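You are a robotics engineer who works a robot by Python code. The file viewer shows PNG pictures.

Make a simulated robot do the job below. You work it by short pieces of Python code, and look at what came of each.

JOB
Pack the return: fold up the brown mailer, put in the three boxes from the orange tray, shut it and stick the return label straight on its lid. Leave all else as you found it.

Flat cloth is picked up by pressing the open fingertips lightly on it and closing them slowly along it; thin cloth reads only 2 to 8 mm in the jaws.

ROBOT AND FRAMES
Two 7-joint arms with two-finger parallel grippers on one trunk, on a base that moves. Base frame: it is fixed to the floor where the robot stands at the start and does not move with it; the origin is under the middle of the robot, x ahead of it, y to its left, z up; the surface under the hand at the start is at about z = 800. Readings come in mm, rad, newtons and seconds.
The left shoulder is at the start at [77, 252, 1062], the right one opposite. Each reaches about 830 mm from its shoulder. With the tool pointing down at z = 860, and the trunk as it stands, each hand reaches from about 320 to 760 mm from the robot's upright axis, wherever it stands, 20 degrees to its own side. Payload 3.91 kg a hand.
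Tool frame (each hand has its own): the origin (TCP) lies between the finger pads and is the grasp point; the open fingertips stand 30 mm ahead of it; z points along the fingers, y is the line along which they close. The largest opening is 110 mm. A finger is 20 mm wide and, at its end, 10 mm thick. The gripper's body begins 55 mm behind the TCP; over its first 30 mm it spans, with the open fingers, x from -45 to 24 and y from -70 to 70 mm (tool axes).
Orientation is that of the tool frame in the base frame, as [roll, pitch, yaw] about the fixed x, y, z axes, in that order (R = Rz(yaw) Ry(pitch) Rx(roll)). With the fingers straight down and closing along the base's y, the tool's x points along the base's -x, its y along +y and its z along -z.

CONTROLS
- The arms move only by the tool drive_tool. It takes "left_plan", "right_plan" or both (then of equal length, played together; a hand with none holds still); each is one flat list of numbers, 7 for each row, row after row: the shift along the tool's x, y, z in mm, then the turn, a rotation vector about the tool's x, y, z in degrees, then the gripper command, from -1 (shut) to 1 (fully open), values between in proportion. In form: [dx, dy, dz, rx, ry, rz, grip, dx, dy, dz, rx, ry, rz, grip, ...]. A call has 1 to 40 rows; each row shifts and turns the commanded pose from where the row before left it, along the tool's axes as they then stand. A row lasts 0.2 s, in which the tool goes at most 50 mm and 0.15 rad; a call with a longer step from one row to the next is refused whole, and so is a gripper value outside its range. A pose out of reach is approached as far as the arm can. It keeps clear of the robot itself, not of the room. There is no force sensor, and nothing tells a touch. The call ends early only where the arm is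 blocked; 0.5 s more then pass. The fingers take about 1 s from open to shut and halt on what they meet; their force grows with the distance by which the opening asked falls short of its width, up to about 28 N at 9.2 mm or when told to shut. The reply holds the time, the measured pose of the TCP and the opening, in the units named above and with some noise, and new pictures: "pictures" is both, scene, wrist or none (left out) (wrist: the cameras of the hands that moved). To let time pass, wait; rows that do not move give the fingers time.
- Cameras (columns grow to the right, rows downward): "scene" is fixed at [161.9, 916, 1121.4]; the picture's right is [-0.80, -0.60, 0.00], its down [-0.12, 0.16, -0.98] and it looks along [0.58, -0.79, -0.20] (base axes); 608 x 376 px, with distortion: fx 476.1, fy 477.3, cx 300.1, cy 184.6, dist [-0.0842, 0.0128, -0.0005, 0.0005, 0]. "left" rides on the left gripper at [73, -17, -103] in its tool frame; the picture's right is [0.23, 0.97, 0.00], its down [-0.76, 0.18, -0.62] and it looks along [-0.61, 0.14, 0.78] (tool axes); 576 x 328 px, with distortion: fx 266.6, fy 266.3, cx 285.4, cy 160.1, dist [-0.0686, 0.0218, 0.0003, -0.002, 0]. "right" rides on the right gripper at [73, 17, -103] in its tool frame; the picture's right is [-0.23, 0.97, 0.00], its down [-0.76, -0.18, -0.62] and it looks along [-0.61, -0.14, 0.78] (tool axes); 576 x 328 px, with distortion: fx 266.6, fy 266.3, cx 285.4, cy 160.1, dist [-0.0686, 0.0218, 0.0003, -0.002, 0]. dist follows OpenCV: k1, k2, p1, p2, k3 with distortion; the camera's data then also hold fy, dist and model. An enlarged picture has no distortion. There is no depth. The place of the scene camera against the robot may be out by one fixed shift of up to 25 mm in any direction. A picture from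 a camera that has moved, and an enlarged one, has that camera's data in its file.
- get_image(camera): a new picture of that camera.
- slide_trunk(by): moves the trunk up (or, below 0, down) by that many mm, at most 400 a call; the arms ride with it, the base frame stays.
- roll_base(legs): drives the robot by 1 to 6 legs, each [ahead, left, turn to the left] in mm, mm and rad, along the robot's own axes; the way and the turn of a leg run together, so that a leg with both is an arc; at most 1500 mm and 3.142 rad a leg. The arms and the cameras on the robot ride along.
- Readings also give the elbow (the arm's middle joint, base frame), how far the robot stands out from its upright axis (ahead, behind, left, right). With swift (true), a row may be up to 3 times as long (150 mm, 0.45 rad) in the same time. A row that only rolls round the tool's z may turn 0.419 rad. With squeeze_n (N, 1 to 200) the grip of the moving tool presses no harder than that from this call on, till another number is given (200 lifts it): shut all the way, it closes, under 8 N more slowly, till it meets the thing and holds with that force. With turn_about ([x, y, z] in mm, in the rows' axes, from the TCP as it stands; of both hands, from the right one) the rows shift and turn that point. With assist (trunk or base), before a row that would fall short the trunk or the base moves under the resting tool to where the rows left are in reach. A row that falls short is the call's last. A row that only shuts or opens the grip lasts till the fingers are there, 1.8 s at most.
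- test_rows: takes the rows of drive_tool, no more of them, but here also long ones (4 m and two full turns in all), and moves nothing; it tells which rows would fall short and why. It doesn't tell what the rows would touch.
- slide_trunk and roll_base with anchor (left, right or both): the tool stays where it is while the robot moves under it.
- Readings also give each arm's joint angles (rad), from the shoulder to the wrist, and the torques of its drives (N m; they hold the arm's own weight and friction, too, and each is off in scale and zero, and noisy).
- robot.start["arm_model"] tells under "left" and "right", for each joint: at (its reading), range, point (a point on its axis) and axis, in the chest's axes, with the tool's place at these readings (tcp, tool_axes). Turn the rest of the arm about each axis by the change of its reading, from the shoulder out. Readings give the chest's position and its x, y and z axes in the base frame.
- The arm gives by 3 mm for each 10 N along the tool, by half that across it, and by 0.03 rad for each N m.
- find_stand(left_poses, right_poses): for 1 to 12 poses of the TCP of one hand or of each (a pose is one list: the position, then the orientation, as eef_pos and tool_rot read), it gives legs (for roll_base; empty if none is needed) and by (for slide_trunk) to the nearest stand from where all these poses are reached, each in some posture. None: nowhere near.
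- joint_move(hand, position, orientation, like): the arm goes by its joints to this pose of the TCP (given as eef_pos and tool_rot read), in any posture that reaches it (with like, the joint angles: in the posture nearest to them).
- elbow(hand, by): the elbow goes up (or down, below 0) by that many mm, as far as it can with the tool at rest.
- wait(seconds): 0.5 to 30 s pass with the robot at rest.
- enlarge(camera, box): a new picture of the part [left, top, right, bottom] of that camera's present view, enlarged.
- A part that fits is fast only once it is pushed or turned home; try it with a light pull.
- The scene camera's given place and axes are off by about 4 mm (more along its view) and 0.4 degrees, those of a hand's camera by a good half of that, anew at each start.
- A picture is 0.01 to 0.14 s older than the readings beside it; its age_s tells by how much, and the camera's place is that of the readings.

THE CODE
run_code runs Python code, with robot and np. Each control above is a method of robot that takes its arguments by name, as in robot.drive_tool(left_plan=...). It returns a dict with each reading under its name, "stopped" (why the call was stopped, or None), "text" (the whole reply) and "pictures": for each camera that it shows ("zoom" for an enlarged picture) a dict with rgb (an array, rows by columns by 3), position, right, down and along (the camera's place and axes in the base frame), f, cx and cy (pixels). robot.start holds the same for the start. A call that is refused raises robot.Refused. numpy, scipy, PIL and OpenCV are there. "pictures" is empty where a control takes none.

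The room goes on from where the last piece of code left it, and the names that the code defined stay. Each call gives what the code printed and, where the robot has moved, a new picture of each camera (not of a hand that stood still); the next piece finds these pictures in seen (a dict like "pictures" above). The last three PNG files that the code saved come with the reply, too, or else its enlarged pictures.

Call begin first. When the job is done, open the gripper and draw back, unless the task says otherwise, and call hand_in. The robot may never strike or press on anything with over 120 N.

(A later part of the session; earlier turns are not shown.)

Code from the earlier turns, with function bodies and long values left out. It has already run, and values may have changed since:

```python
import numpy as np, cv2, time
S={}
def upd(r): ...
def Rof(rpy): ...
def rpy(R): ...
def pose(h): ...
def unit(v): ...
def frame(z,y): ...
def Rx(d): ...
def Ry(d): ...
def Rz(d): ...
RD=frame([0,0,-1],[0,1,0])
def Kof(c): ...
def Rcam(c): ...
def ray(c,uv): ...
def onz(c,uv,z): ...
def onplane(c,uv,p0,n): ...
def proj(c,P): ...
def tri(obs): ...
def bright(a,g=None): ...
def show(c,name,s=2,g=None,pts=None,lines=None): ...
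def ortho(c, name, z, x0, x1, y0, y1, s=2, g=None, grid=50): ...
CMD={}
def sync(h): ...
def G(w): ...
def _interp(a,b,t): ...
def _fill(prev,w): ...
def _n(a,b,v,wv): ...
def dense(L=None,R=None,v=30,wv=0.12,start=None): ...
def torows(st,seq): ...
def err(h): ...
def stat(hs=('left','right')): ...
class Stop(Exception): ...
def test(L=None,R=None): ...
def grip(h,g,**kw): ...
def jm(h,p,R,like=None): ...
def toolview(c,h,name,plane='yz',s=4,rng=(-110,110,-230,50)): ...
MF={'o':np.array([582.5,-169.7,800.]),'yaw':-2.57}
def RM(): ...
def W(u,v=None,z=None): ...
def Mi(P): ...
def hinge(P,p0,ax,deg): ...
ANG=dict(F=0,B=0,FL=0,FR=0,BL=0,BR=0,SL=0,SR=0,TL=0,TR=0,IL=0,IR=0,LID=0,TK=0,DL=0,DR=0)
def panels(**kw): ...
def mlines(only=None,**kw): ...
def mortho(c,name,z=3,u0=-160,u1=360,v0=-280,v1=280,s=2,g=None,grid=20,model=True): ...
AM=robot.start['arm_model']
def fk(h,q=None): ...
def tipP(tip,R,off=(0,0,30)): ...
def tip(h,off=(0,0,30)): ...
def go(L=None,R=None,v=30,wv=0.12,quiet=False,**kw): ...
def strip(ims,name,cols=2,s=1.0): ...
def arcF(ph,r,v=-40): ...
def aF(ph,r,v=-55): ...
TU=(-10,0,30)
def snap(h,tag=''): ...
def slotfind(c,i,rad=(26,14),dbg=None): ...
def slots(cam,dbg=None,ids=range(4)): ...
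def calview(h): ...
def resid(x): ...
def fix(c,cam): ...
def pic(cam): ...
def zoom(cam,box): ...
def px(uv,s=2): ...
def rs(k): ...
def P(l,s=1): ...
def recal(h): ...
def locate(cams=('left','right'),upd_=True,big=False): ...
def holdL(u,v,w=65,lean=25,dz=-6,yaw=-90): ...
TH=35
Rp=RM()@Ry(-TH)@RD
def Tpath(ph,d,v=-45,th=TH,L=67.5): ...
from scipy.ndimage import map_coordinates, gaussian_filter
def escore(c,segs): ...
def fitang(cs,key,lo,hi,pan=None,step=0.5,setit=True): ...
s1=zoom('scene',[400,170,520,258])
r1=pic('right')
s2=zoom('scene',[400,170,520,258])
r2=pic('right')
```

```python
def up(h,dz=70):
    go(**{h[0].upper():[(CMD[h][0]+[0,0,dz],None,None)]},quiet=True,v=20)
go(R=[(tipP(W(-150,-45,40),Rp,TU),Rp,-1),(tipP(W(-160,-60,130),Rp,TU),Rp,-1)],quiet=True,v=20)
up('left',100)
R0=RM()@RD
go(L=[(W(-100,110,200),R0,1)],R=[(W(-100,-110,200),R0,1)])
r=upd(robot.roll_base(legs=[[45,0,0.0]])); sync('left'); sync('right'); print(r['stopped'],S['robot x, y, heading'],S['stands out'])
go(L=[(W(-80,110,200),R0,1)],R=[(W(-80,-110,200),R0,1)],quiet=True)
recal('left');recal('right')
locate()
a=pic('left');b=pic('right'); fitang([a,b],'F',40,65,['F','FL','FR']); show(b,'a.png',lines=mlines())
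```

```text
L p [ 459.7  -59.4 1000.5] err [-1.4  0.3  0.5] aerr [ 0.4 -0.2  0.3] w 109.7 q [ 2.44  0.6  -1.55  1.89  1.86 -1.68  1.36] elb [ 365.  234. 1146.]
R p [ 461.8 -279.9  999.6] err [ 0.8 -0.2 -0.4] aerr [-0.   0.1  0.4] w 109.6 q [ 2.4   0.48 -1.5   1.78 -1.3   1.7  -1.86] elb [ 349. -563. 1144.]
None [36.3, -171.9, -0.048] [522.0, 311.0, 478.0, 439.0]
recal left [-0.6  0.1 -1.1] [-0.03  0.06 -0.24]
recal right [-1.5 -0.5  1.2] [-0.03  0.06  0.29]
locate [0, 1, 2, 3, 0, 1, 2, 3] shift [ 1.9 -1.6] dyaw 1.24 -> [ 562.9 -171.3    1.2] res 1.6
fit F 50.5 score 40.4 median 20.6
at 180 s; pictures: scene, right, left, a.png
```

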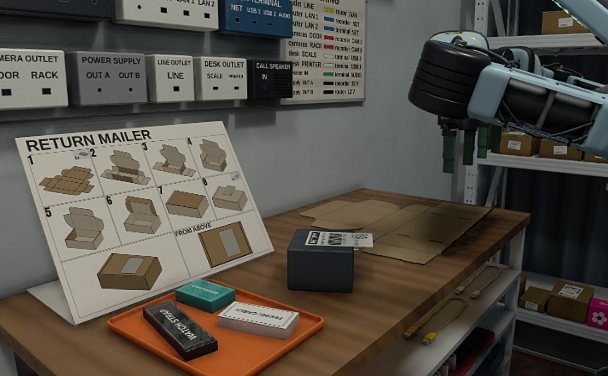

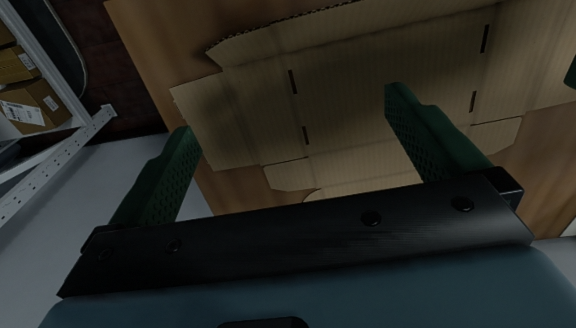

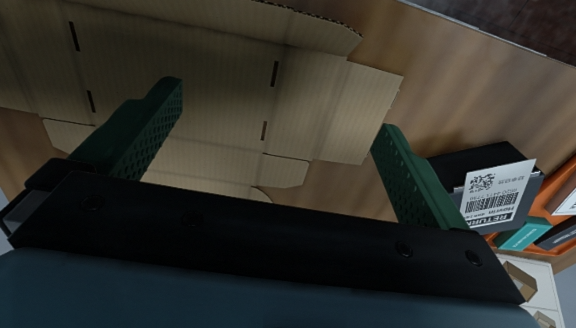

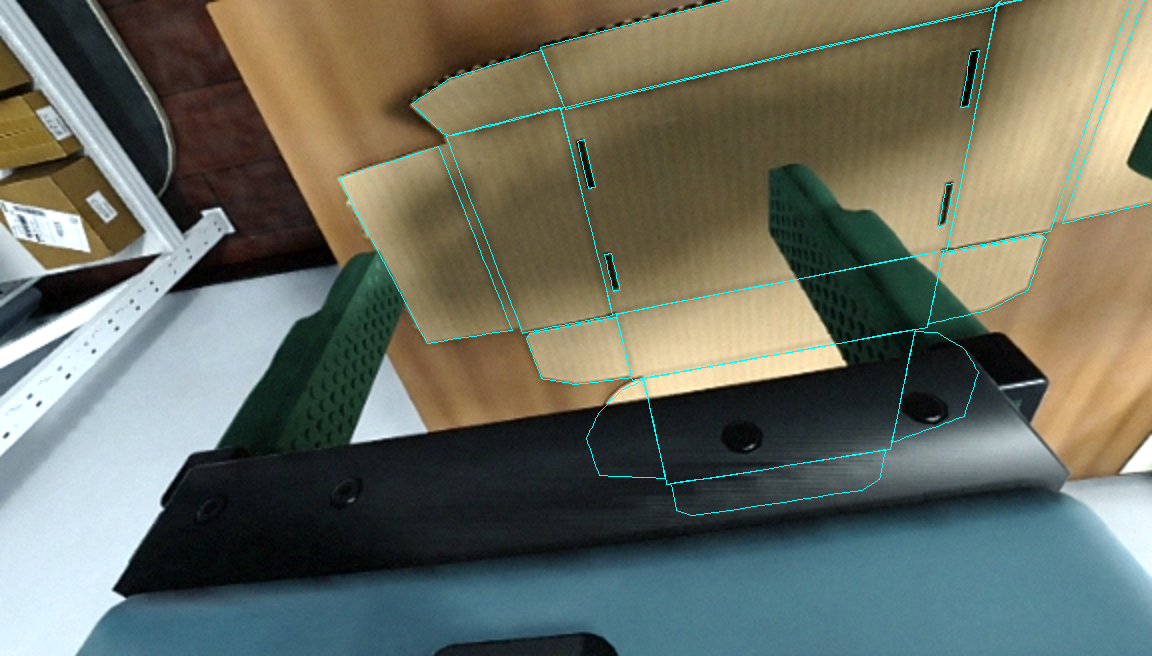

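```python
lib4=r'''
from matplotlib.path import Path as _P
'''
def ppts(step=3.,**kw):
    out={}
    for k,p in panels(**kw).items():
        if k.startswith('slot'): continue
        e1=unit(p[1]-p[0]); n=unit(np.cross(p[1]-p[0],p[-1]-p[0])); e2=np.cross(n,e1)
        q=np.c_[(p-p[0])@e1,(p-p[0])@e2].astype(np.float32)
        lo,hi=q.min(0),q.max(0)
        m=np.zeros((int((hi[1]-lo[1])/step)+2,int((hi[0]-lo[0])/step)+2),np.uint8)
        cv2.fillPoly(m,[np.floor((q-lo)/step).astype(np.int32)],1)
        ys,xs=np.nonzero(m); g=np.c_[xs,ys]*step+lo
        P=p[0]+g[:,:1]*e1+g[:,1:]*e2
        ed=np.vstack([np.linspace(p[i],p[(i+1)%len(p)],max(2,int(np.linalg.norm(p[i]-p[(i+1)%len(p)])/1.5))) for i in range(len(p))])
        out[k]=W(np.vstack([P,ed]))
    return out
def gboxes(h,w):
    B={}; s0=-17 if h=='left' else 17
    for s,n in((1,'+'),(-1,'-')):
        def yy(a,b): return sorted([s*(w/2+a),s*(w/2+b)])
        B['tip'+n]=([-10,10],yy(0,10),[1,30]); B['fin'+n]=([-11,11],yy(0,14.5),[-45,1]); B['car'+n]=([-14,14],yy(2,16),[-66,-45])
    B['body']=([-25,25],[-57,57],[-105,-55]); B['bump']=([-45,-24],[-38,38],[-97,-59])
    B['cam']=([58,96],[s0-20,s0+20],[-130,-90]); B['brk']=([25,80],[s0-12,s0+12],[-135,-112]); B['flange']=([-33,33],[-33,33],[-140,-105])
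    return B
TE=dict(front=lambda y:420.5+0.0449*y, right=lambda x:-432-0.0449*x)
def envpts():
    X,Y=np.meshgrid(np.arange(380,970,4.),np.arange(-490,400,4.)); m=(X>=TE['front'](Y))&(Y>=TE['right'](X))
    return {'table':np.c_[X[m],Y[m],np.full(m.sum(),800.)]}
ENV=envpts()
def clear(h,p,R,g,pts=None,lim=8,skip=(),env=True,**kw):
    pts=dict(pts if pts is not None else ppts(**kw))
    if env: pts.update(ENV)
    w=(g+1)*55; res=[]
    for k,P in pts.items():
        Q=(P-p)@R; Q=Q[np.abs(Q[:,:2]).max(1)<130]; Q=Q[(Q[:,2]<60)&(Q[:,2]>-290)]
        if not len(Q): continue
        for n,b in gboxes(h,w).items():
            b=np.array(b,float); d=np.abs(Q-b.mean(1))-(b[:,1]-b[:,0])/2
            sd=(np.linalg.norm(np.maximum(d,0),axis=1)+np.minimum(d.max(1),0)).min()
            if sd<lim and (n[:3],k) not in skip: res.append((n,k,round(float(sd),1)))
        sd=np.linalg.norm(Q-[0,0,-190],axis=1).min()-62
        if sd<lim+10: res.append(('wrist',k,round(float(sd),1)))
    return res
b=pic('right'); ortho(b,'a.png',800,380,700,-520,-100,s=2.5,grid=20)
print([ (y,TE['front'](y)) for y in (-440,-300,-200)],[ (x,TE['right'](x)) for x in (420,600,700)])
```

```text
[(-440, 400.744), (-300, 407.03), (-200, 411.52)] [(420, -450.858), (600, -458.94), (700, -463.43)]
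at 180 s; pictures: a.png
```

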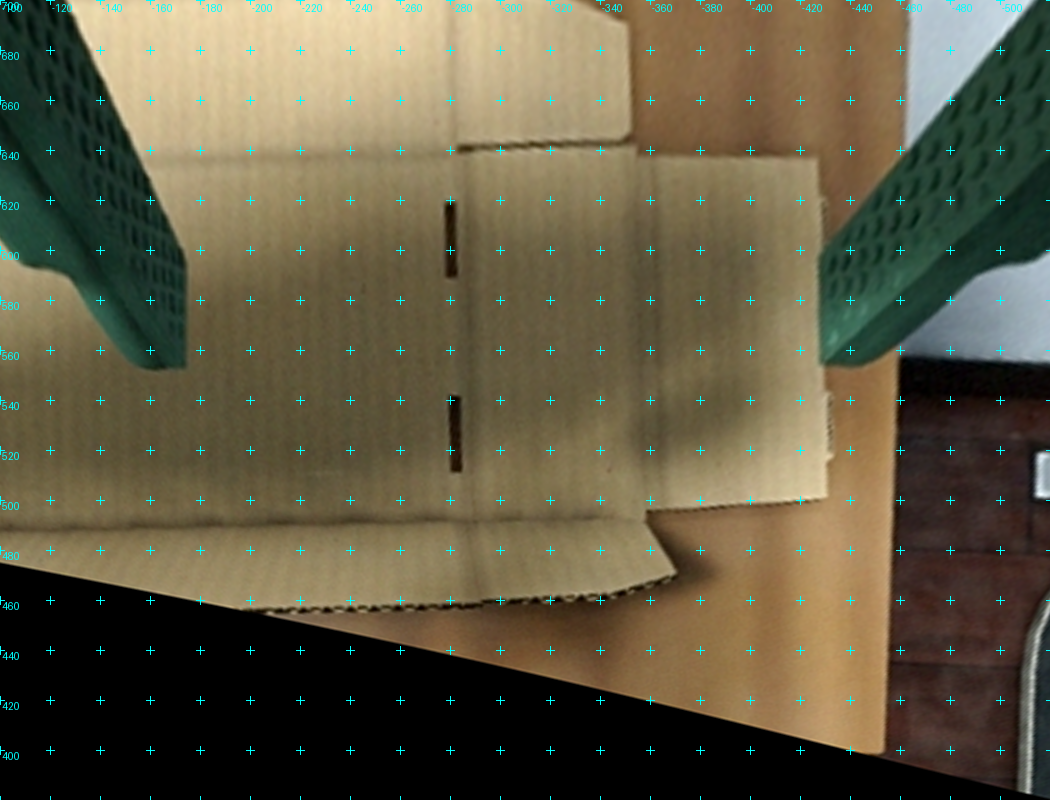

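```python
TE=dict(front=lambda y:419.5+0.0449*y, right=lambda x:-435.5-0.042*x); ENV=envpts()
go(L=[([520,20,1030],R0,1)],R=[([520,-400,1030],R0,1)],quiet=True)
r=upd(robot.roll_base(legs=[[-160,0,0.0]])); sync('left'); sync('right'); print(r['stopped'],S['robot x, y, heading'],S['stands out'])
recal('left');recal('right')
MF0=dict(MF); MF1=dict(o=np.array([499,-124,800.]),yaw=-92.57)
def pushB(ph,r=53,v=-93,al=None):
    a=np.radians(ph); w=np.array([np.cos(a),0,np.sin(a)]); no=np.array([np.sin(a),0,-np.cos(a)])
    if al is None: al=np.interp(ph,[0,90,135],[10,12,22])
    al=np.radians(al); ga=np.radians(np.interp(ph,[0,60,135],[0,6,10]))
    back=unit(np.array([0,-1,0])*np.cos(al)+no*np.sin(al)+w*np.tan(ga))
    z=-back; x=unit(no-z*(no@z)); y=np.cross(z,x); R=RM()@np.c_[x,y,z]
    T=np.array([74,v,1.3])+w*r+no*1.3
    return tipP(W(T),R,TU),R,-1
def holdpose(u,v,lean,w,z=2.6):
    R=RM()@Ry(-lean)@RD; E=(10,0,30)
    return tipP(W(u,v,z),R,E),R,G(w)
MF.update(MF1)
for ph in (0,20,45,70,90,110,125,135,140):
    print(ph,clear('right',*pushB(ph),B=ph,skip=[('tip','B')],lim=5))
for ph,hp in [(90,holdpose(40,-5,25,100)),(110,holdpose(0,-5,35,100)),(135,holdpose(-50,-5,38,100)),(140,holdpose(-50,-5,38,100))]:
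    print('hold',ph,clear('left',*hp,B=ph,skip=[('tip','base'),('tip','table')],lim=15))
wp=[pushB(p) for p in (0,45,90,135)]
r=robot.find_stand(left_poses=[list(h[0])+list(rpy(h[1])) for h in (holdpose(40,-5,25,100),holdpose(-50,-5,38,100))],right_poses=[list(p)+list(rpy(R)) for p,R,_ in wp]); print(r['text'])
MF.update(MF0)
print([np.round(w[0]) for w in wp]); print(wp[0][1])
```

```text
None [-122.7, -160.7, -0.049] [541.0, 312.0, 536.0, 526.0]
recal left [ 1.2  0.5 -1. ] [0. 0. 0.]
recal right [-0.4  0.1 -0.9] [ 0.    0.09 -0.  ]
0 [('body', 'BR', 2.6), ('bump', 'BR', 1.8), ('body', 'SR', 2.7), ('body', 'IR', 4.3)]
20 [('body', 'BR', 3.3), ('bump', 'BR', 2.1), ('body', 'SR', 2.8), ('tip-', 'table', 4.7)]
45 [('body', 'BR', 4.0), ('bump', 'BR', 2.7), ('body', 'SR', 3.3)]
70 [('body', 'BR', 4.8), ('bump', 'BR', 3.3)]
90 [('bump', 'BR', 3.8)]
110 []
125 []
135 []
140 []
hold 90 [('tip+', 'B', 14.6), ('tip-', 'B', 14.6)]
hold 110 [('cam', 'F', 11.7)]
hold 135 [('body', 'F', 6.7), ('wrist', 'TK', -4.4)]
hold 140 [('body', 'F', 6.7), ('bump', 'LID', -2.2), ('flange', 'LID', 8.8), ('bump', 'TK', 4.7), ('flange', 'TK', 0.0), ('wrist', 'TK', -21.6)]
legs: [[75.0, 0.0, 0.0]]
by: 0.0
[array([ 373., -245.,  785.]), array([ 373., -243.,  828.]), array([ 375., -210.,  858.]), array([ 380., -167.,  857.])]
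[[ 0.17  0.04  0.98]
 [-0.01  1.   -0.04]
 [-0.98  0.    0.17]]
at 187 s; pictures: scene, right, left
```

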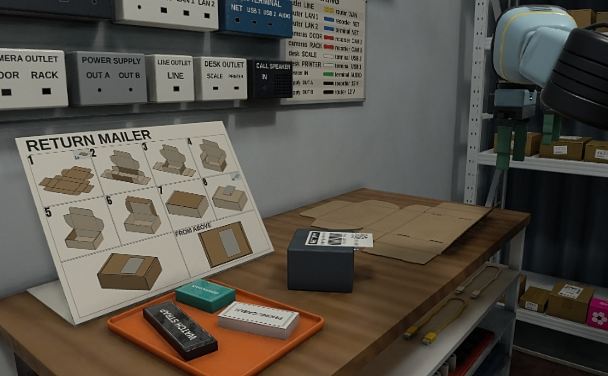

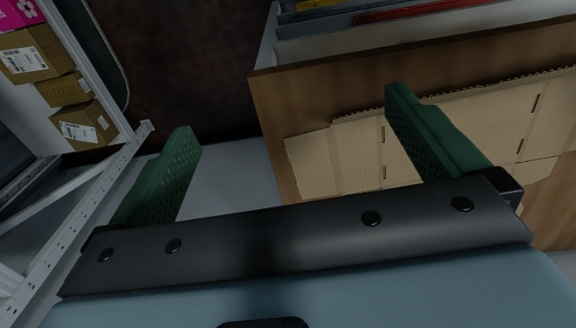

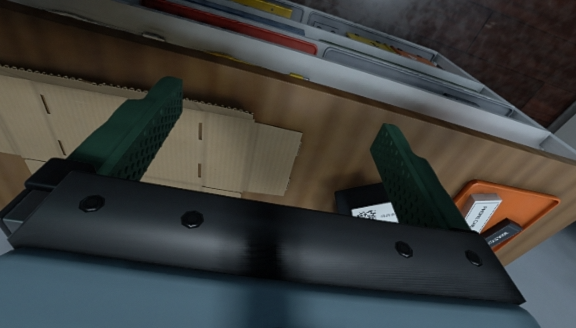

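```python
r=upd(robot.roll_base(legs=[[60,0,0.0]])); sync('left'); sync('right'); print(r['stopped'],S['robot x, y, heading'])
go(R=[([420,-480,1030],R0,1)],L=[(W(-100,100,200),R0,1)],quiet=True)
recal('left');recal('right'); locate(('left',))
def graspF(F,v,rtip,g,yaw=-90):
    a=np.radians(F); f=np.array([-np.cos(a),0,np.sin(a)])
    R=RM()@Ry(-(90-F))@Rz(yaw)@RD
    return tipP(W(np.array([-74,v,1.3])+f*rtip),R),R,g
wp=[graspF(50.5,45,120,G(24)),graspF(50.5,45,34,G(24))]
print(clear('left',*wp[1])); test(L=wp)
go(L=wp[:1]); go(L=wp[1:],v=15); show(pic('left'),'a.png',lines=mlines())
```

```text
None [-62.9, -165.5, -0.046]
recal left [-1.9  0.7 -0.5] [-0.09 -0.23  0.17]
recal right [-0.2  0.6  0.6] [-0.03  0.03 -0.3 ]
locate [0, 1, 3] shift [0.  0.5] dyaw -0.2 -> [ 563.  -170.8    1. ] res 0.3
[]
every row is in reach
L p [ 392.8 -129.7  916.5] err [ 0.  -0.9 -0.5] aerr [ 0.1  0.1 -0.1] w 23.7 q [ 2.43  0.36 -1.84  2.26  1.04 -1.55  0.45] elb [ 338.  157. 1150.]
L p [ 448.6 -128.3  850.7] err [ 1.1 -0.4  0. ] aerr [0.1 0.3 0.1] w 23.7 q [ 2.33  0.35 -1.97  2.09  0.89 -1.4   0.38] elb [ 345.  155. 1107.]
at 199 s; pictures: scene, right, left, a.png
```

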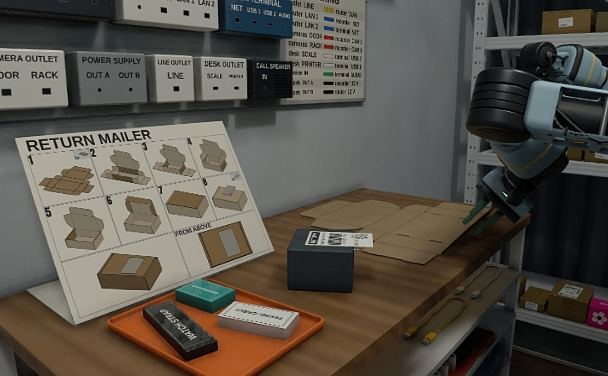

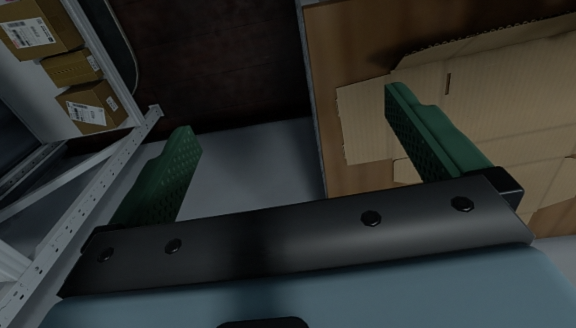

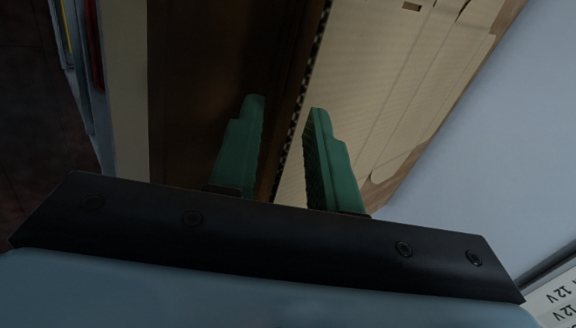

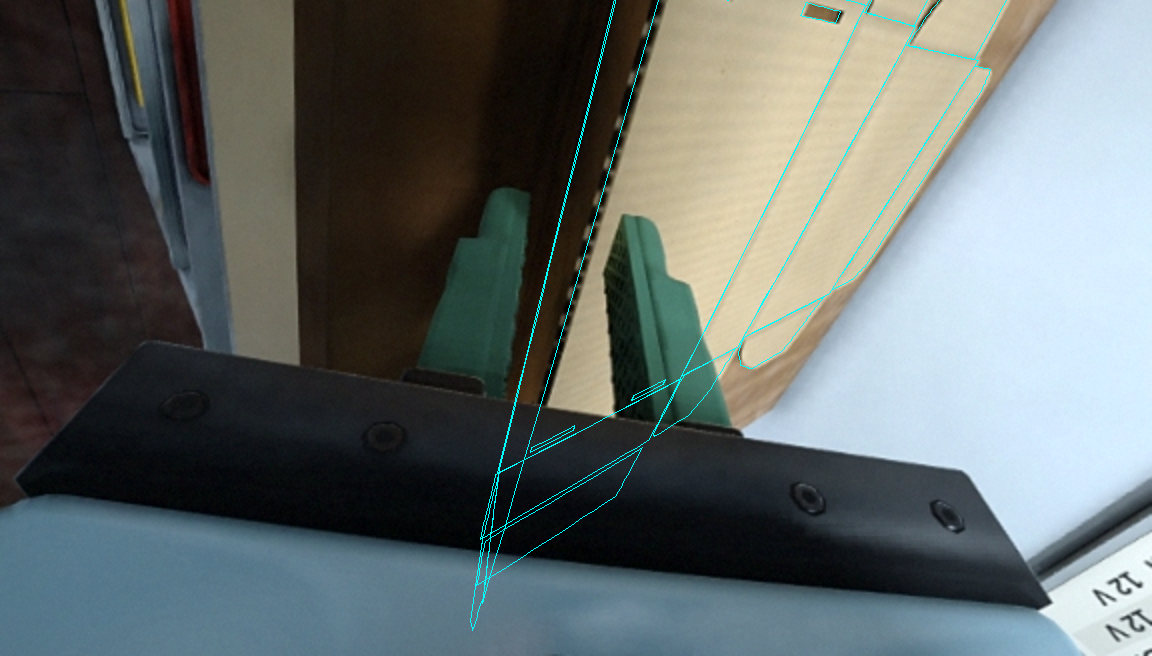

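```python
grip('left',-1)
def carry(h,MFt,n=12,dz=1.0,v=12,dry=False):
    p,R,g=CMD[h]; pl=Mi(p); Rl=RM().T@R; o0=MF['o'].copy(); y0=MF['yaw']; wp=[]
    for t in np.linspace(0,1,n+1):
        o=o0+(MFt['o']-o0)*t; Rm=Rz(y0+(MFt['yaw']-y0)*t); wp.append((o+Rm@pl+[0,0,dz],Rm@Rl,g))
    wp.append((wp[-1][0]-[0,0,dz],None,None))
    if dry: return test(**{h[0].upper():wp})
    go(**{h[0].upper():wp},v=v,wv=0.06); MF.update(o=MFt['o'].copy(),yaw=MFt['yaw'])
r=carry('left',MF1,dry=True)
if 'every row' in r['text']:
    carry('left',MF1)
    show(pic('right'),'a.png',lines=mlines()); show(zoom('scene',[330,170,540,290]),'b.png',lines=mlines())
```

```text
L p [ 448.5 -128.2  850.7] err [ 1.  -0.3  0. ] aerr [0.1 0.3 0.1] w 2.6 q [ 2.33  0.35 -1.97  2.09  0.89 -1.4   0.38] elb [ 345.  155. 1107.]
every row is in reach
L p [549.9 -12.5 850.8] err [ 0.8 -1.1  0.1] aerr [ 0.3  0.  -0. ] w 2.6 q [ 2.12  0.74 -1.75  1.36  2.24 -1.04 -2.75] elb [ 301.  272. 1050.]
at 207 s; pictures: scene, left, a.png, b.png
```

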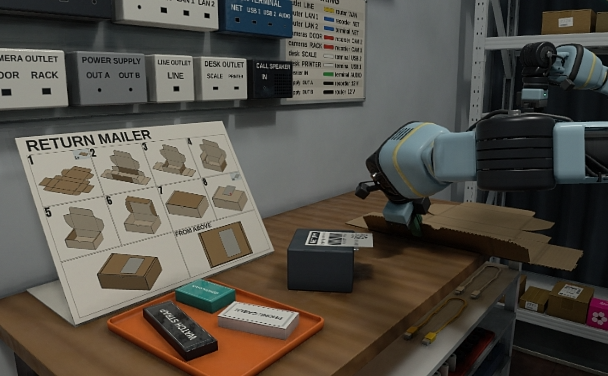

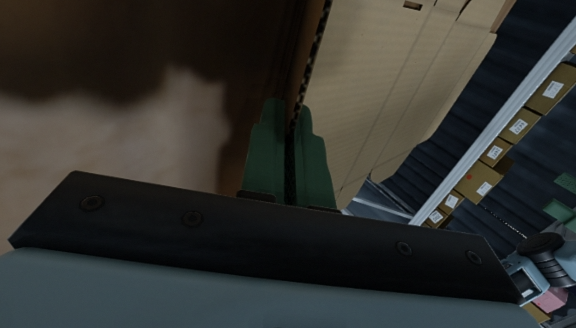

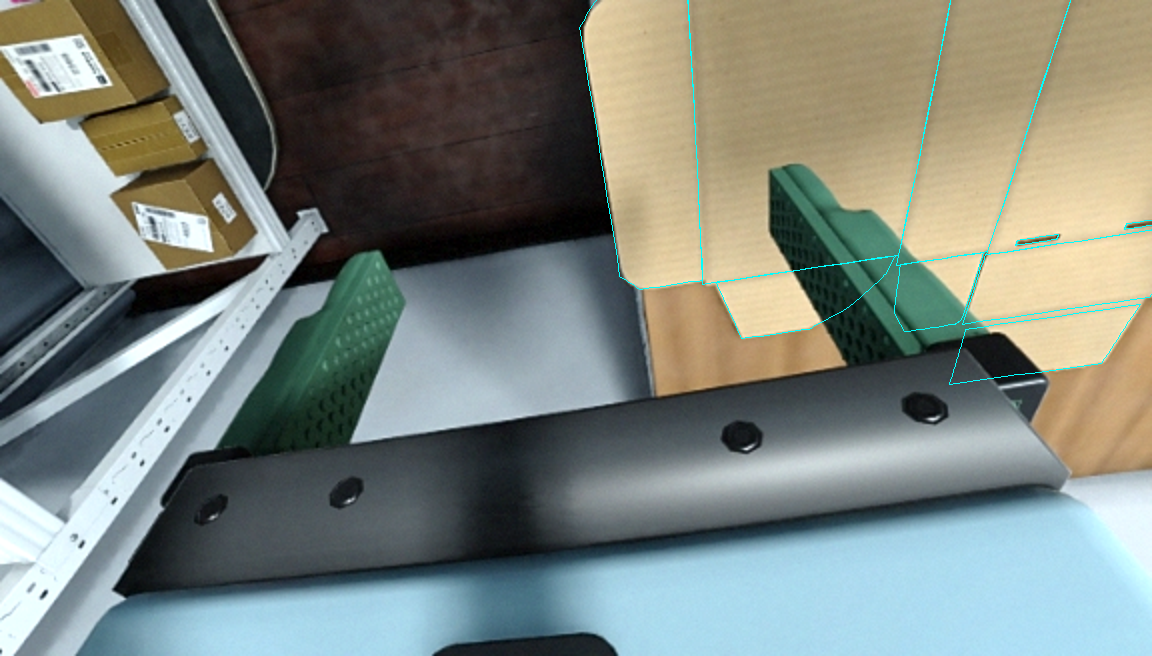

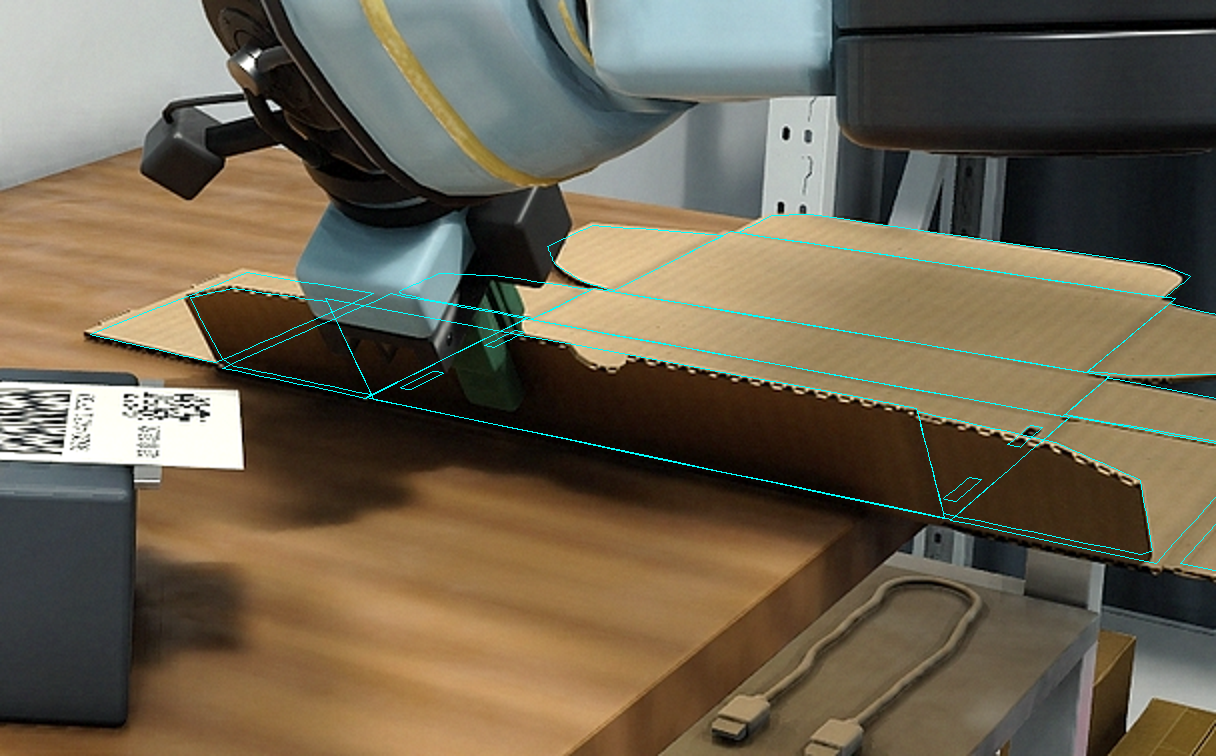

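```python
grip('left',G(24),quiet=True)
go(L=[graspF(50.5,45,115,G(24))],v=20,quiet=True)
go(L=[holdpose(-20,-15,25,100,z=120)]); locate(('left','right'))
go(L=[holdpose(40,-15,25,100,z=20)],quiet=True); go(L=[holdpose(40,-15,25,100,z=-5)],v=10)
p0,Rb0,_=pushB(0)
Ra=Rz(35)@Ry(-50)@RD; Rb=Rz(35)@Rb0
wp=[(tipP([300,-290,900],Ra),Ra,-1),(tipP([305,-270,820],Rb),Rb,-1),(tipP([305,-270,770],Rb),Rb,-1),(tipP([385,-255,775],Rb),Rb,-1),(p0+[0,0,-12],Rb0,-1)]+[pushB(p) for p in (0,20,45,70,90)]
test(R=wp)
for w in wp[:5]: print(clear('right',*w))
```

```text
L p [ 485.4 -100.1  952.3] err [ 0.3 -0.4  0.9] aerr [ 0.2  0.  -0. ] w 100.5 q [ 2.6   0.55 -2.04  1.65  2.24 -1.   -0.73] elb [ 302.  220. 1184.]
locate [0, 2, 0] shift [-0.4 -0.2] dyaw 0.34 -> [ 498.8 -123.5  -92.2] res 0.9
L p [ 482.9 -159.8  834.3] err [ 0.5 -0.5  7.9] aerr [-0.2 -0.1  0. ] w 100.3 q [ 2.39  0.37 -2.12  1.58  2.12 -0.76 -0.65] elb [ 342.  163. 1126.]
right hand would fall short: row 1, 2, 3, 4, 5, 6, 7, 8, 9, 10 (row 1: joint 4 at its end (1 is at the shoulder); short by 98.0 mm and 0.419 rad; another posture of the arm reaches the last pose; with assist the robot looks for a place from which the rows are in reach)
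[]
[]
[]
[('bump', 'DR', 0.9)]
[('bump', 'BR', 3.9)]
at 215 s; pictures: scene, left, 356_zoom.png, 357_zoom.png, 359_zoom.png
```

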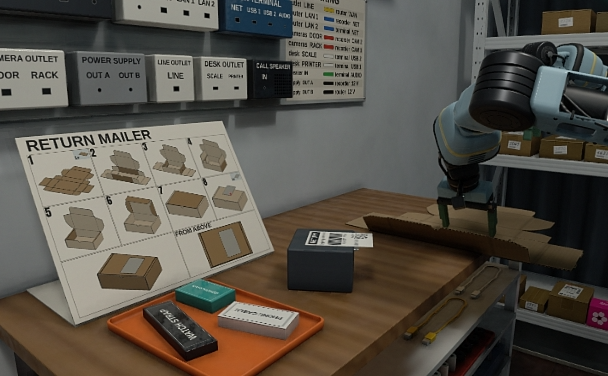

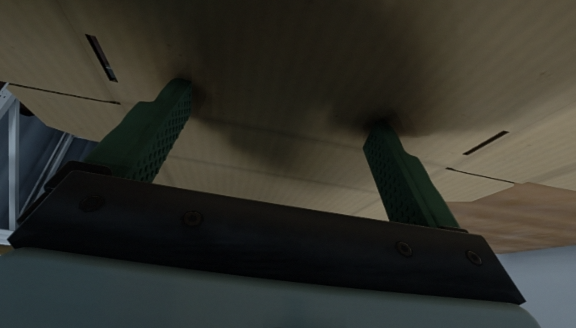

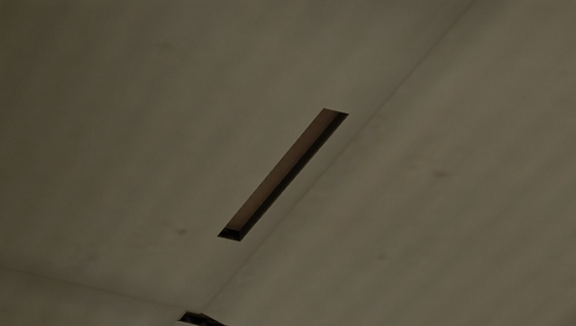

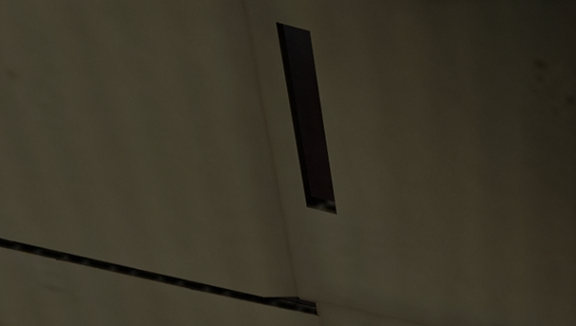

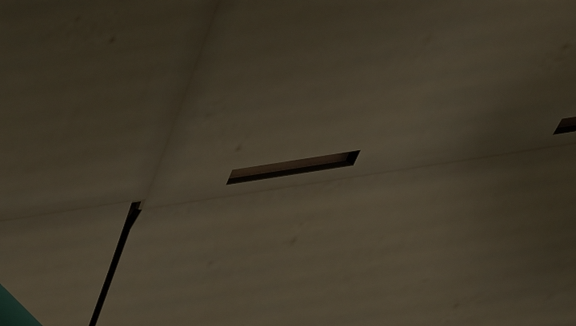

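```python
def fk2(h,q,C,c):
    m=AM[h]; R=np.eye(3); t=np.zeros(3); pts=np.zeros((7,3));axs=np.zeros((7,3))
    for i in range(7):
        p=R@m['P'][i]+t; a=R@m['A'][i]; pts[i]=p;axs[i]=a
        Q=cv2.Rodrigues(a*(q[i]-m['at'][i]))[0]; R=Q@R; t=Q@(t-p)+p
    return pts@C.T+c, axs@C.T, C@(R@m['tcp']+t)+c, C@R@m['T']
for h in AM:
    m=AM[h]; m['P']=np.array(m['point']); m['A']=np.array([unit(a) for a in m['axis']]); u_,s_,v_=np.linalg.svd(np.array(m['tool_axes']).T); m['T']=u_@v_; m['rg']=np.array(m['range'])
def ik(h,p,R,q0=None,shift=(0,0,0),it=80,center=0.05):
    C=np.array(S['chest axes']).T; c=np.array(S['chest position'])+np.array(shift,float)
    q=np.array(S[h+'_joint angles'] if q0 is None else q0,float); rg=AM[h]['rg']; mid=rg.mean(1); half=(rg[:,1]-rg[:,0])/2
    for k in range(it):
        P,A,t,T=fk2(h,q,C,c); e=np.r_[(p-t)/300,cv2.Rodrigues(R@T.T)[0].ravel()]
        J=np.r_[np.cross(A,t-P).T/300,A.T]
        Ji=J.T@np.linalg.inv(J@J.T+1e-3*np.eye(6)); dq=Ji@e
        if k<it-15: dq+=(np.eye(7)-Ji@J)@(-center*((q-mid)/half)**5*4)
        n=np.abs(dq).max(); q=np.clip(q+dq*min(1,0.3/max(n,1e-9)),rg[:,0]+.01,rg[:,1]-.01)
    P,A,t,T=fk2(h,q,C,c)
    return q,float(np.linalg.norm(p-t)+300*np.linalg.norm(cv2.Rodrigues(R@T.T)[0])),P
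def iks(h,p,R,shift=(0,0,0),n=20,seed=0):
    rng=np.random.default_rng(seed); rg=AM[h]['rg']; out=[]
    for i in range(n):
        q,e,P=ik(h,p,R,rng.uniform(rg[:,0],rg[:,1]),shift)
        if e<2 and not any(np.abs(q-o[0]).max()<0.4 for o in out): out.append((q,P))
    for q,P in out: print('  q',np.round(q,2),'elb',np.round(P[3]),'margin',round(float(np.minimum(q-rg[:,0],rg[:,1]-q).min()),2))
    return out
def ikpath(h,wps,q0=None,shift=(0,0,0)):
    q=q0
    for w in wps:
        q,e,P=ik(h,np.array(w[0]),w[1],q,shift,center=0.02); print('  ',np.round(q,2),'e',round(e,1),'elb',np.round(P[3]),'wr',np.round(P[5]))
for sh in ((0,0,0),(-100,0,0)):
    print(sh); o=iks('right',*pushB(0)[:2],shift=sh)
    o=iks('right',*pushB(135)[:2],shift=sh)
    ikpath('left',[holdpose(40,-15,25,100),holdpose(-50,-15,42,100)],shift=sh)
```

```text
(0, 0, 0)
  q [ 0.44  0.2  -0.85  1.96 -1.63 -0.85  1.51] elb [ -23. -465.  733.] margin 0.55
  q [ 1.1   0.44 -1.6   1.96 -1.22 -1.57  1.62] elb [ 157. -543.  794.] margin 0.44
  q [ 0.34  0.11 -0.74  1.96  1.42  0.72 -1.61] elb [ -50. -436.  733.] margin 0.51
  q [ 0.78  0.   -0.99  2.22 -0.64 -1.46 -1.63] elb [  89. -402.  741.] margin 0.29
  q [ 2.61 -0.26 -2.36  2.22 -2.55  1.55 -2.75] elb [ 296. -328. 1190.] margin 0.14
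  q [ 1.85  0.2  -1.83  2.22  0.03 -1.86 -0.51] elb [ 316. -473.  964.] margin 0.15
  q [ 0.62 -0.11 -0.88  2.22  2.44  1.33  1.35] elb [  42. -363.  737.] margin 0.29
   [ 2.    0.47 -1.56  1.59  1.65 -1.14 -0.49] e 0.0 elb [ 338.  191. 1023.] wr [ 486.  -79. 1006.]
   [ 1.69  0.77 -1.22  1.66  1.79 -1.11 -0.85] e 0.0 elb [271. 283. 962.] wr [491.  67. 973.]
(-100, 0, 0)
  q [ 0.92  0.31 -1.12  1.73 -1.28 -1.1   1.6 ] elb [  25. -502.  763.] margin 0.71
  q [ 0.6   0.05 -0.68  1.74  1.57  0.67 -1.62] elb [ -61. -422.  731.] margin 0.45
  q [ 1.09  0.07 -0.96  1.96 -0.39 -1.4  -1.46] elb [  84. -430.  784.] margin 0.48
  q [ 2.6  -0.18 -2.45  1.96 -2.64  1.27 -2.88] elb [ 205. -358. 1187.] margin 0.12
  q [ 1.53  0.26 -1.39  1.96 -0.13 -1.53 -0.97] elb [ 172. -490.  880.] margin 0.48
  q [ 0.85 -0.14 -0.73  1.96  2.63  1.25  1.37] elb [  19. -361.  756.] margin 0.23
   [ 1.98  0.26 -1.46  1.03  1.73 -1.26 -0.85] e 0.0 elb [ 253.  123. 1015.] wr [ 486.  -79. 1006.]
   [ 1.74  0.51 -1.11  1.12  1.8  -1.29 -1.11] e 0.0 elb [217. 207. 960.] wr [491.  67. 973.]
at 215 s; pictures: none, as the robot has not moved
```

```python
up('left',60)
r=upd(robot.roll_base(legs=[[-90,0,0.0]])); sync('left'); sync('right'); print(r['stopped'],S['robot x, y, heading'])
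def jpath(h,q1,n=8):
    C=np.array(S['chest axes']).T; c=np.array(S['chest position']); q0=np.array(S[h+'_joint angles'])
    for t in np.linspace(0,1,n+1):
        P,A,tp,T=fk2(h,q0+(q1-q0)*t,C,c); print('  tip',np.round(tp+30*T[:,2]),'wr',np.round(P[5]),'elb',np.round(P[3]))
pA=tipP([270,-560,860],Rb0)
q,e,P=ik('right',pA,Rb0,[0.92,0.31,-1.12,1.73,-1.28,-1.1,1.6]); print(q,e); jpath('right',q)
```

```text
None [-151.6, -162.9, -0.047]
[ 0.33  1.48 -0.76  2.32 -1.32 -1.25  2.28] 1.632702903446565e-13
  tip [ 331. -475. 1001.] wr [ 331. -475. 1221.] elb [ 112. -675. 1135.]
  tip [ 352. -419.  928.] wr [ 335. -492. 1135.] elb [ 104. -690. 1079.]
  tip [ 364. -377.  884.] wr [ 321. -508. 1055.] elb [  82. -703. 1032.]
  tip [ 371. -360.  860.] wr [ 292. -522.  985.] elb [  50. -714.  996.]
  tip [ 374. -369.  849.] wr [ 252. -534.  927.] elb [  13. -723.  976.]
  tip [ 368. -402.  844.] wr [ 204. -543.  882.] elb [ -25. -731.  969.]
  tip [ 350. -450.  844.] wr [ 153. -550.  850.] elb [ -57. -737.  975.]
  tip [ 316. -506.  849.] wr [ 102. -552.  831.] elb [ -81. -743.  990.]
  tip [ 270. -560.  860.] wr [  54. -552.  822.] elb [ -93. -747. 1011.]
at 217 s; pictures: scene, right, left
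```

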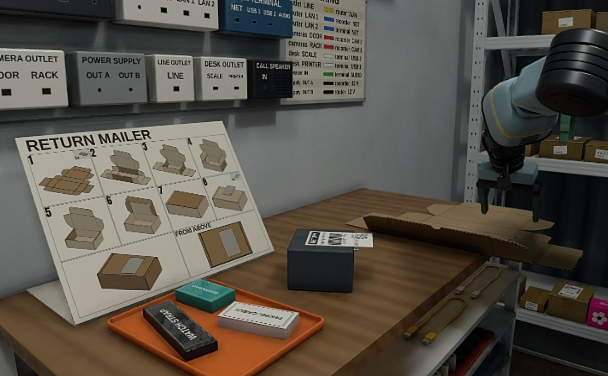

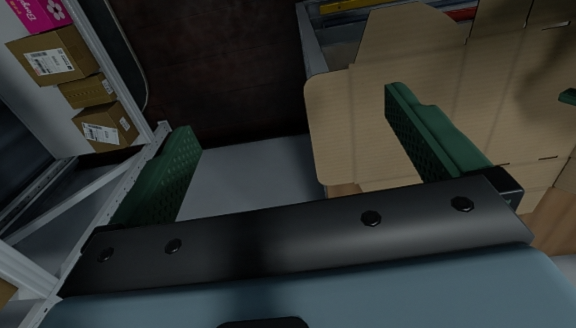

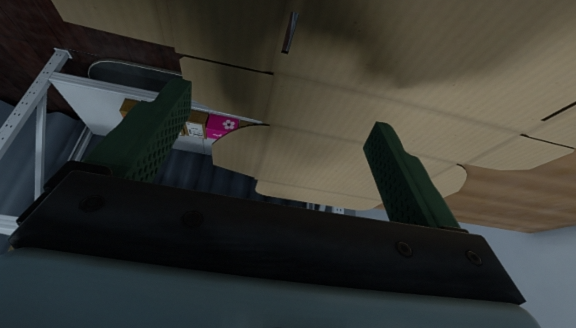

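```python
go(L=[holdpose(40,-15,25,100,z=60)],R=[([280,-660,1030],None,-1)],quiet=True); recal('left')
go(L=[holdpose(40,-15,25,100,z=15)],quiet=True); go(L=[holdpose(40,-15,25,100,z=-6)],v=10)
pA=tipP([280,-640,860],Rb0)
q,e,P=ik('right',pA,Rb0,[0.92,0.8,-1.12,1.73,-1.28,-1.1,1.6]); print(q,e); jpath('right',q,6)
jm('right',pA,Rb0,like=q); recal('right')
p0=pushB(0)[0]
wp=[(tipP([290,-520,765],Rb0),Rb0,-1),(tipP([360,-400,762],Rb0),Rb0,-1),(p0+[-20,0,-22],Rb0,-1),(p0+[0,0,-10],Rb0,-1)]+[pushB(p) for p in (0,20,45,70,90,110,135)]
test(R=wp)
D=dense(R=wp[:4],v=15)['right']
print([c for c in (clear('right',*w) for w in D) if c])
```

```text
recal left [ 1.4  0.4 -0.8] [-0.21 -0.02 -0.09]
L p [ 481.2 -158.4  834.7] err [-1.2  0.9  9.3] aerr [-0.1  0.   0.3] w 100.0 q [ 2.23  0.24 -1.97  1.1   2.2  -0.99 -0.92] elb [ 266.  124. 1085.]
[ 0.65  1.64 -1.09  2.15 -1.35 -1.24  2.59] 0.0
  tip [ 279. -659. 1002.] wr [ 279. -660. 1222.] elb [   6. -735. 1099.]
  tip [ 342. -612.  917.] wr [ 286. -661. 1124.] elb [  -6. -740. 1068.]
  tip [ 378. -575.  862.] wr [ 270. -659. 1034.] elb [ -26. -744. 1046.]
  tip [ 390. -559.  834.] wr [ 234. -655.  956.] elb [ -49. -747. 1036.]
  tip [ 378. -568.  828.] wr [ 184. -650.  894.] elb [ -70. -749. 1037.]
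  tip [ 341. -598.  838.] wr [ 126. -642.  849.] elb [ -85. -750. 1047.]
  tip [ 280. -640.  860.] wr [  64. -632.  822.] elb [ -91. -751. 1061.]
Traceback (most recent call last):
  File "code46", line 5, in <module>
    jm('right',pA,Rb0,like=q); recal('right')
    ~~^^^^^^^^^^^^^^^^^^^^^^^
Refused: it found no way there; nothing moved
at 223 s; pictures: scene, right, left
```

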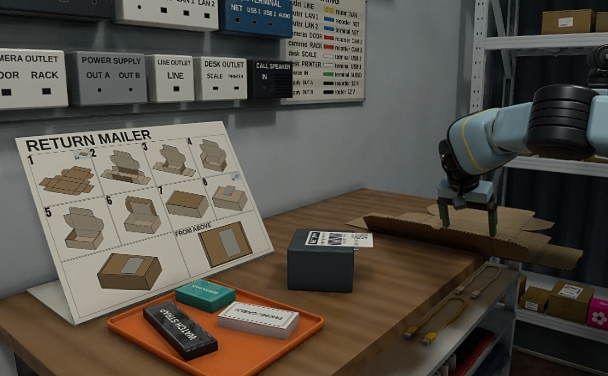

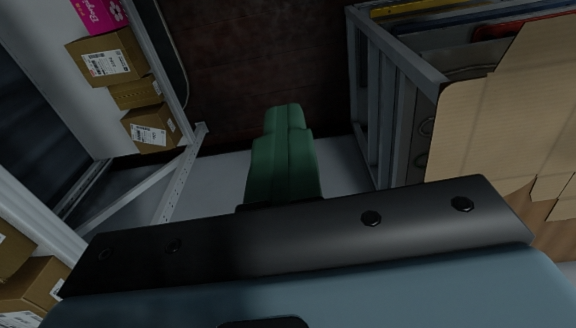

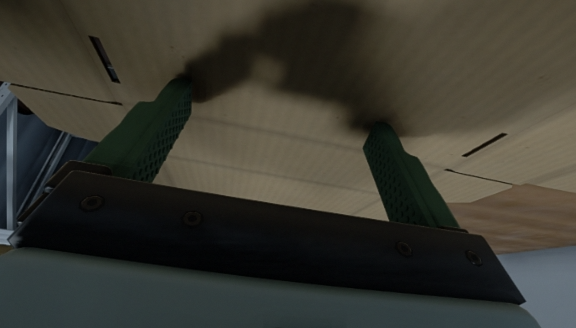

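```python
def jq(h,q):
    C=np.array(S['chest axes']).T; c=np.array(S['chest position']); P,A,tp,T=fk2(h,np.array(q),C,c)
    print('to',np.round(tp)); return jm(h,tp,T,like=q)
q0=np.array(S['right_joint angles']); print(q0)
for t in (0.25,0.5,0.75,1.0):
    try: jq('right',q0+(q-q0)*t)
    except robot.Refused as ex: print(t,ex); break
```

```text
[ 2.42  1.31 -1.44  1.69 -1.43  1.97 -2.76]
to [ 352. -601.  912.]
R p [ 350.3 -601.4  913. ] err [0. 0. 0.] aerr [0. 0. 0.] w 0.0 q [ 2.12  1.4  -1.47  1.82 -1.39  1.17 -1.42] elb [ -14. -743. 1053.]
to [ 368. -573.  837.]
R p [ 367.2 -572.4  837.6] err [0. 0. 0.] aerr [0. 0. 0.] w 0.0 q [ 1.78  1.49 -1.51  1.94 -1.38  0.35 -0.08] elb [ -46. -750. 1030.]
to [ 332. -589.  819.]
R p [ 331.9 -588.7  818.1] err [0. 0. 0.] aerr [0. 0. 0.] w 0.0 q [ 1.48  1.56 -1.57  2.05 -1.35 -0.45  1.24] elb [ -76. -752. 1030.]
to [ 249. -638.  838.]
R p [ 248.1 -638.3  837.1] err [0. 0. 0.] aerr [0. 0. 0.] w 0.0 q [ 0.74  1.64 -1.18  2.16 -1.35 -1.24  2.59] elb [ -90. -751. 1047.]
at 233 s; pictures: scene, right
```

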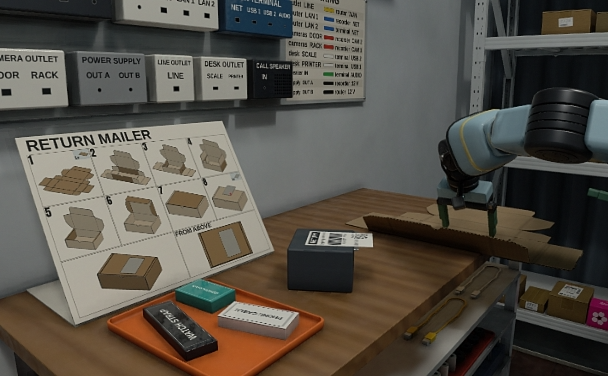

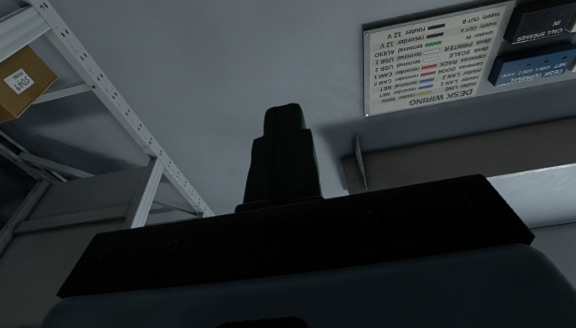

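```python
recal('right')
p0=pushB(0)[0]
wp=[(tipP([290,-520,765],Rb0),Rb0,-1),(tipP([355,-400,758],Rb0),Rb0,-1),(p0+[-20,0,-25],Rb0,-1),(p0+[0,0,-10],Rb0,-1)]+[pushB(p) for p in (0,20,45,70,90,110,135)]
r=test(R=wp)
D=dense(R=wp[:4],v=15)['right']
print([c for c in (clear('right',*w) for w in D) if c])
```

```text
recal right [ 0.7 -0.1  0.4] [-0.08  0.13  0.12]
every row is in reach
[[('bump', 'BR', 3.5)]]
at 235 s; pictures: scene
```

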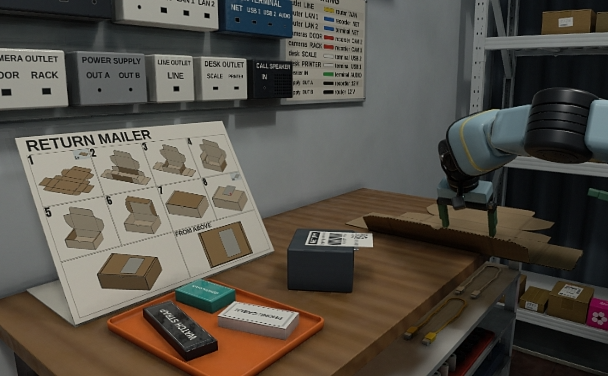

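```python
go(R=wp[:3],v=25)
c=pic('right'); show(c,'a.png',lines=mlines()+[(np.array([TE['front'](y),y,800]),np.array([TE['front'](y+100),y+100,800])) for y in range(-450,0,100)])
```

```text
R p [ 354.3 -246.1  759.1] err [ 1.2 -0.4 -0.8] aerr [ 0.1 -0.1 -0.1] w 0.0 q [ 0.9   0.35 -1.17  1.78 -1.33 -1.17  1.63] elb [  23. -509.  748.]
at 240 s; pictures: scene, right, a.png
```

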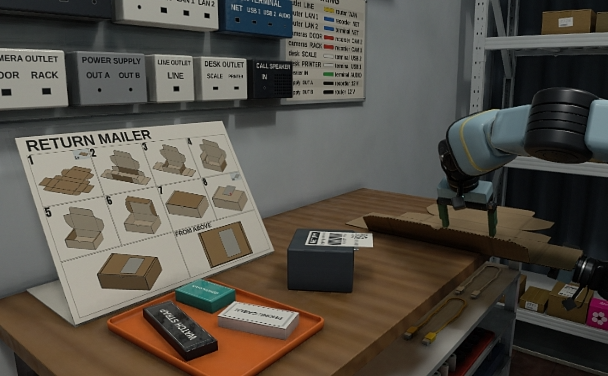

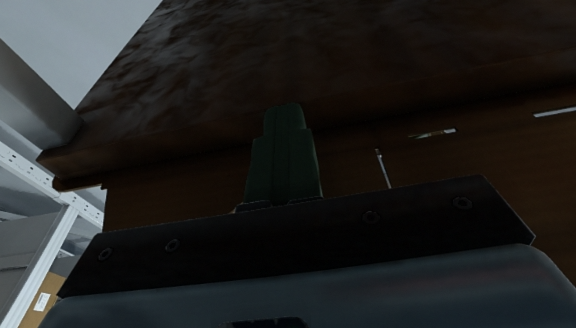

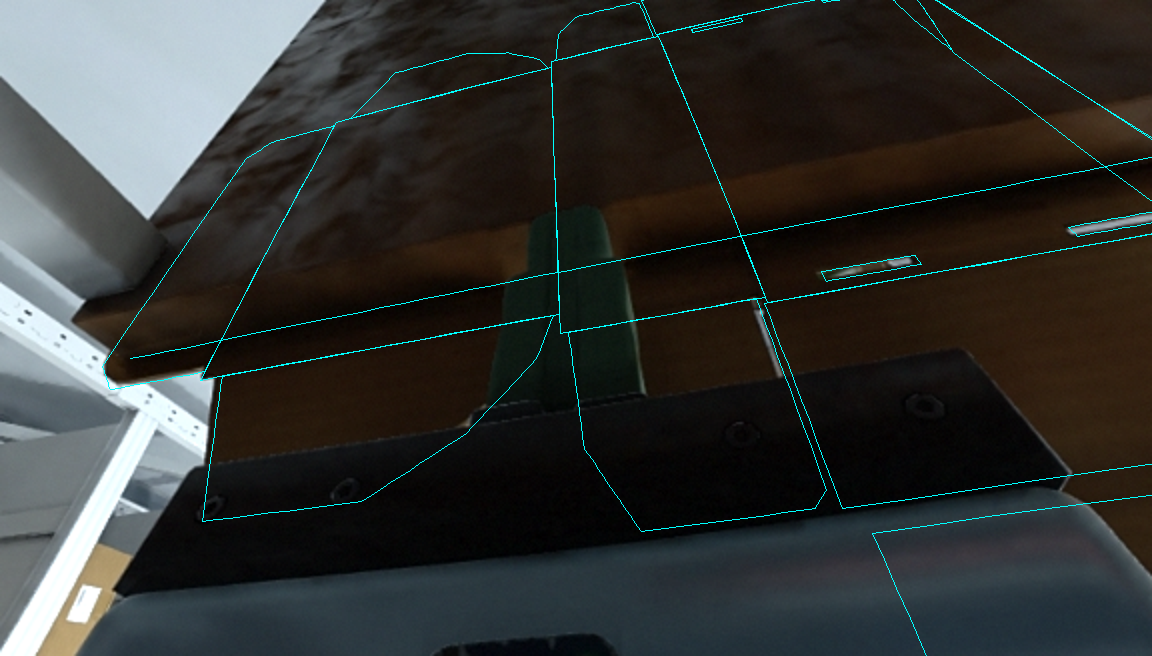

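```python
go(R=[wp[3],pushB(0)],v=10,quiet=True)
go(R=[pushB(p) for p in range(5,46,5)],v=8)
s=zoom('scene',[400,120,608,290]); fitang([s],'B',20,60,['B','LID','TK','DL','DR','BL','BR']); show(s,'a.png',lines=mlines()); show(pic('left'),'b.png',lines=mlines())
```

```text
R p [ 374.2 -245.5  826.7] err [ 0.6 -1.8 -1.7] aerr [-0.1 -0.1 -0.5] w 0.0 q [ 1.13  0.5  -1.25  2.03 -0.91 -1.11  0.68] elb [  78. -561.  798.]
fit B 44.0 score 91.8 median 72.3
at 243 s; pictures: scene, right, a.png, b.png
```

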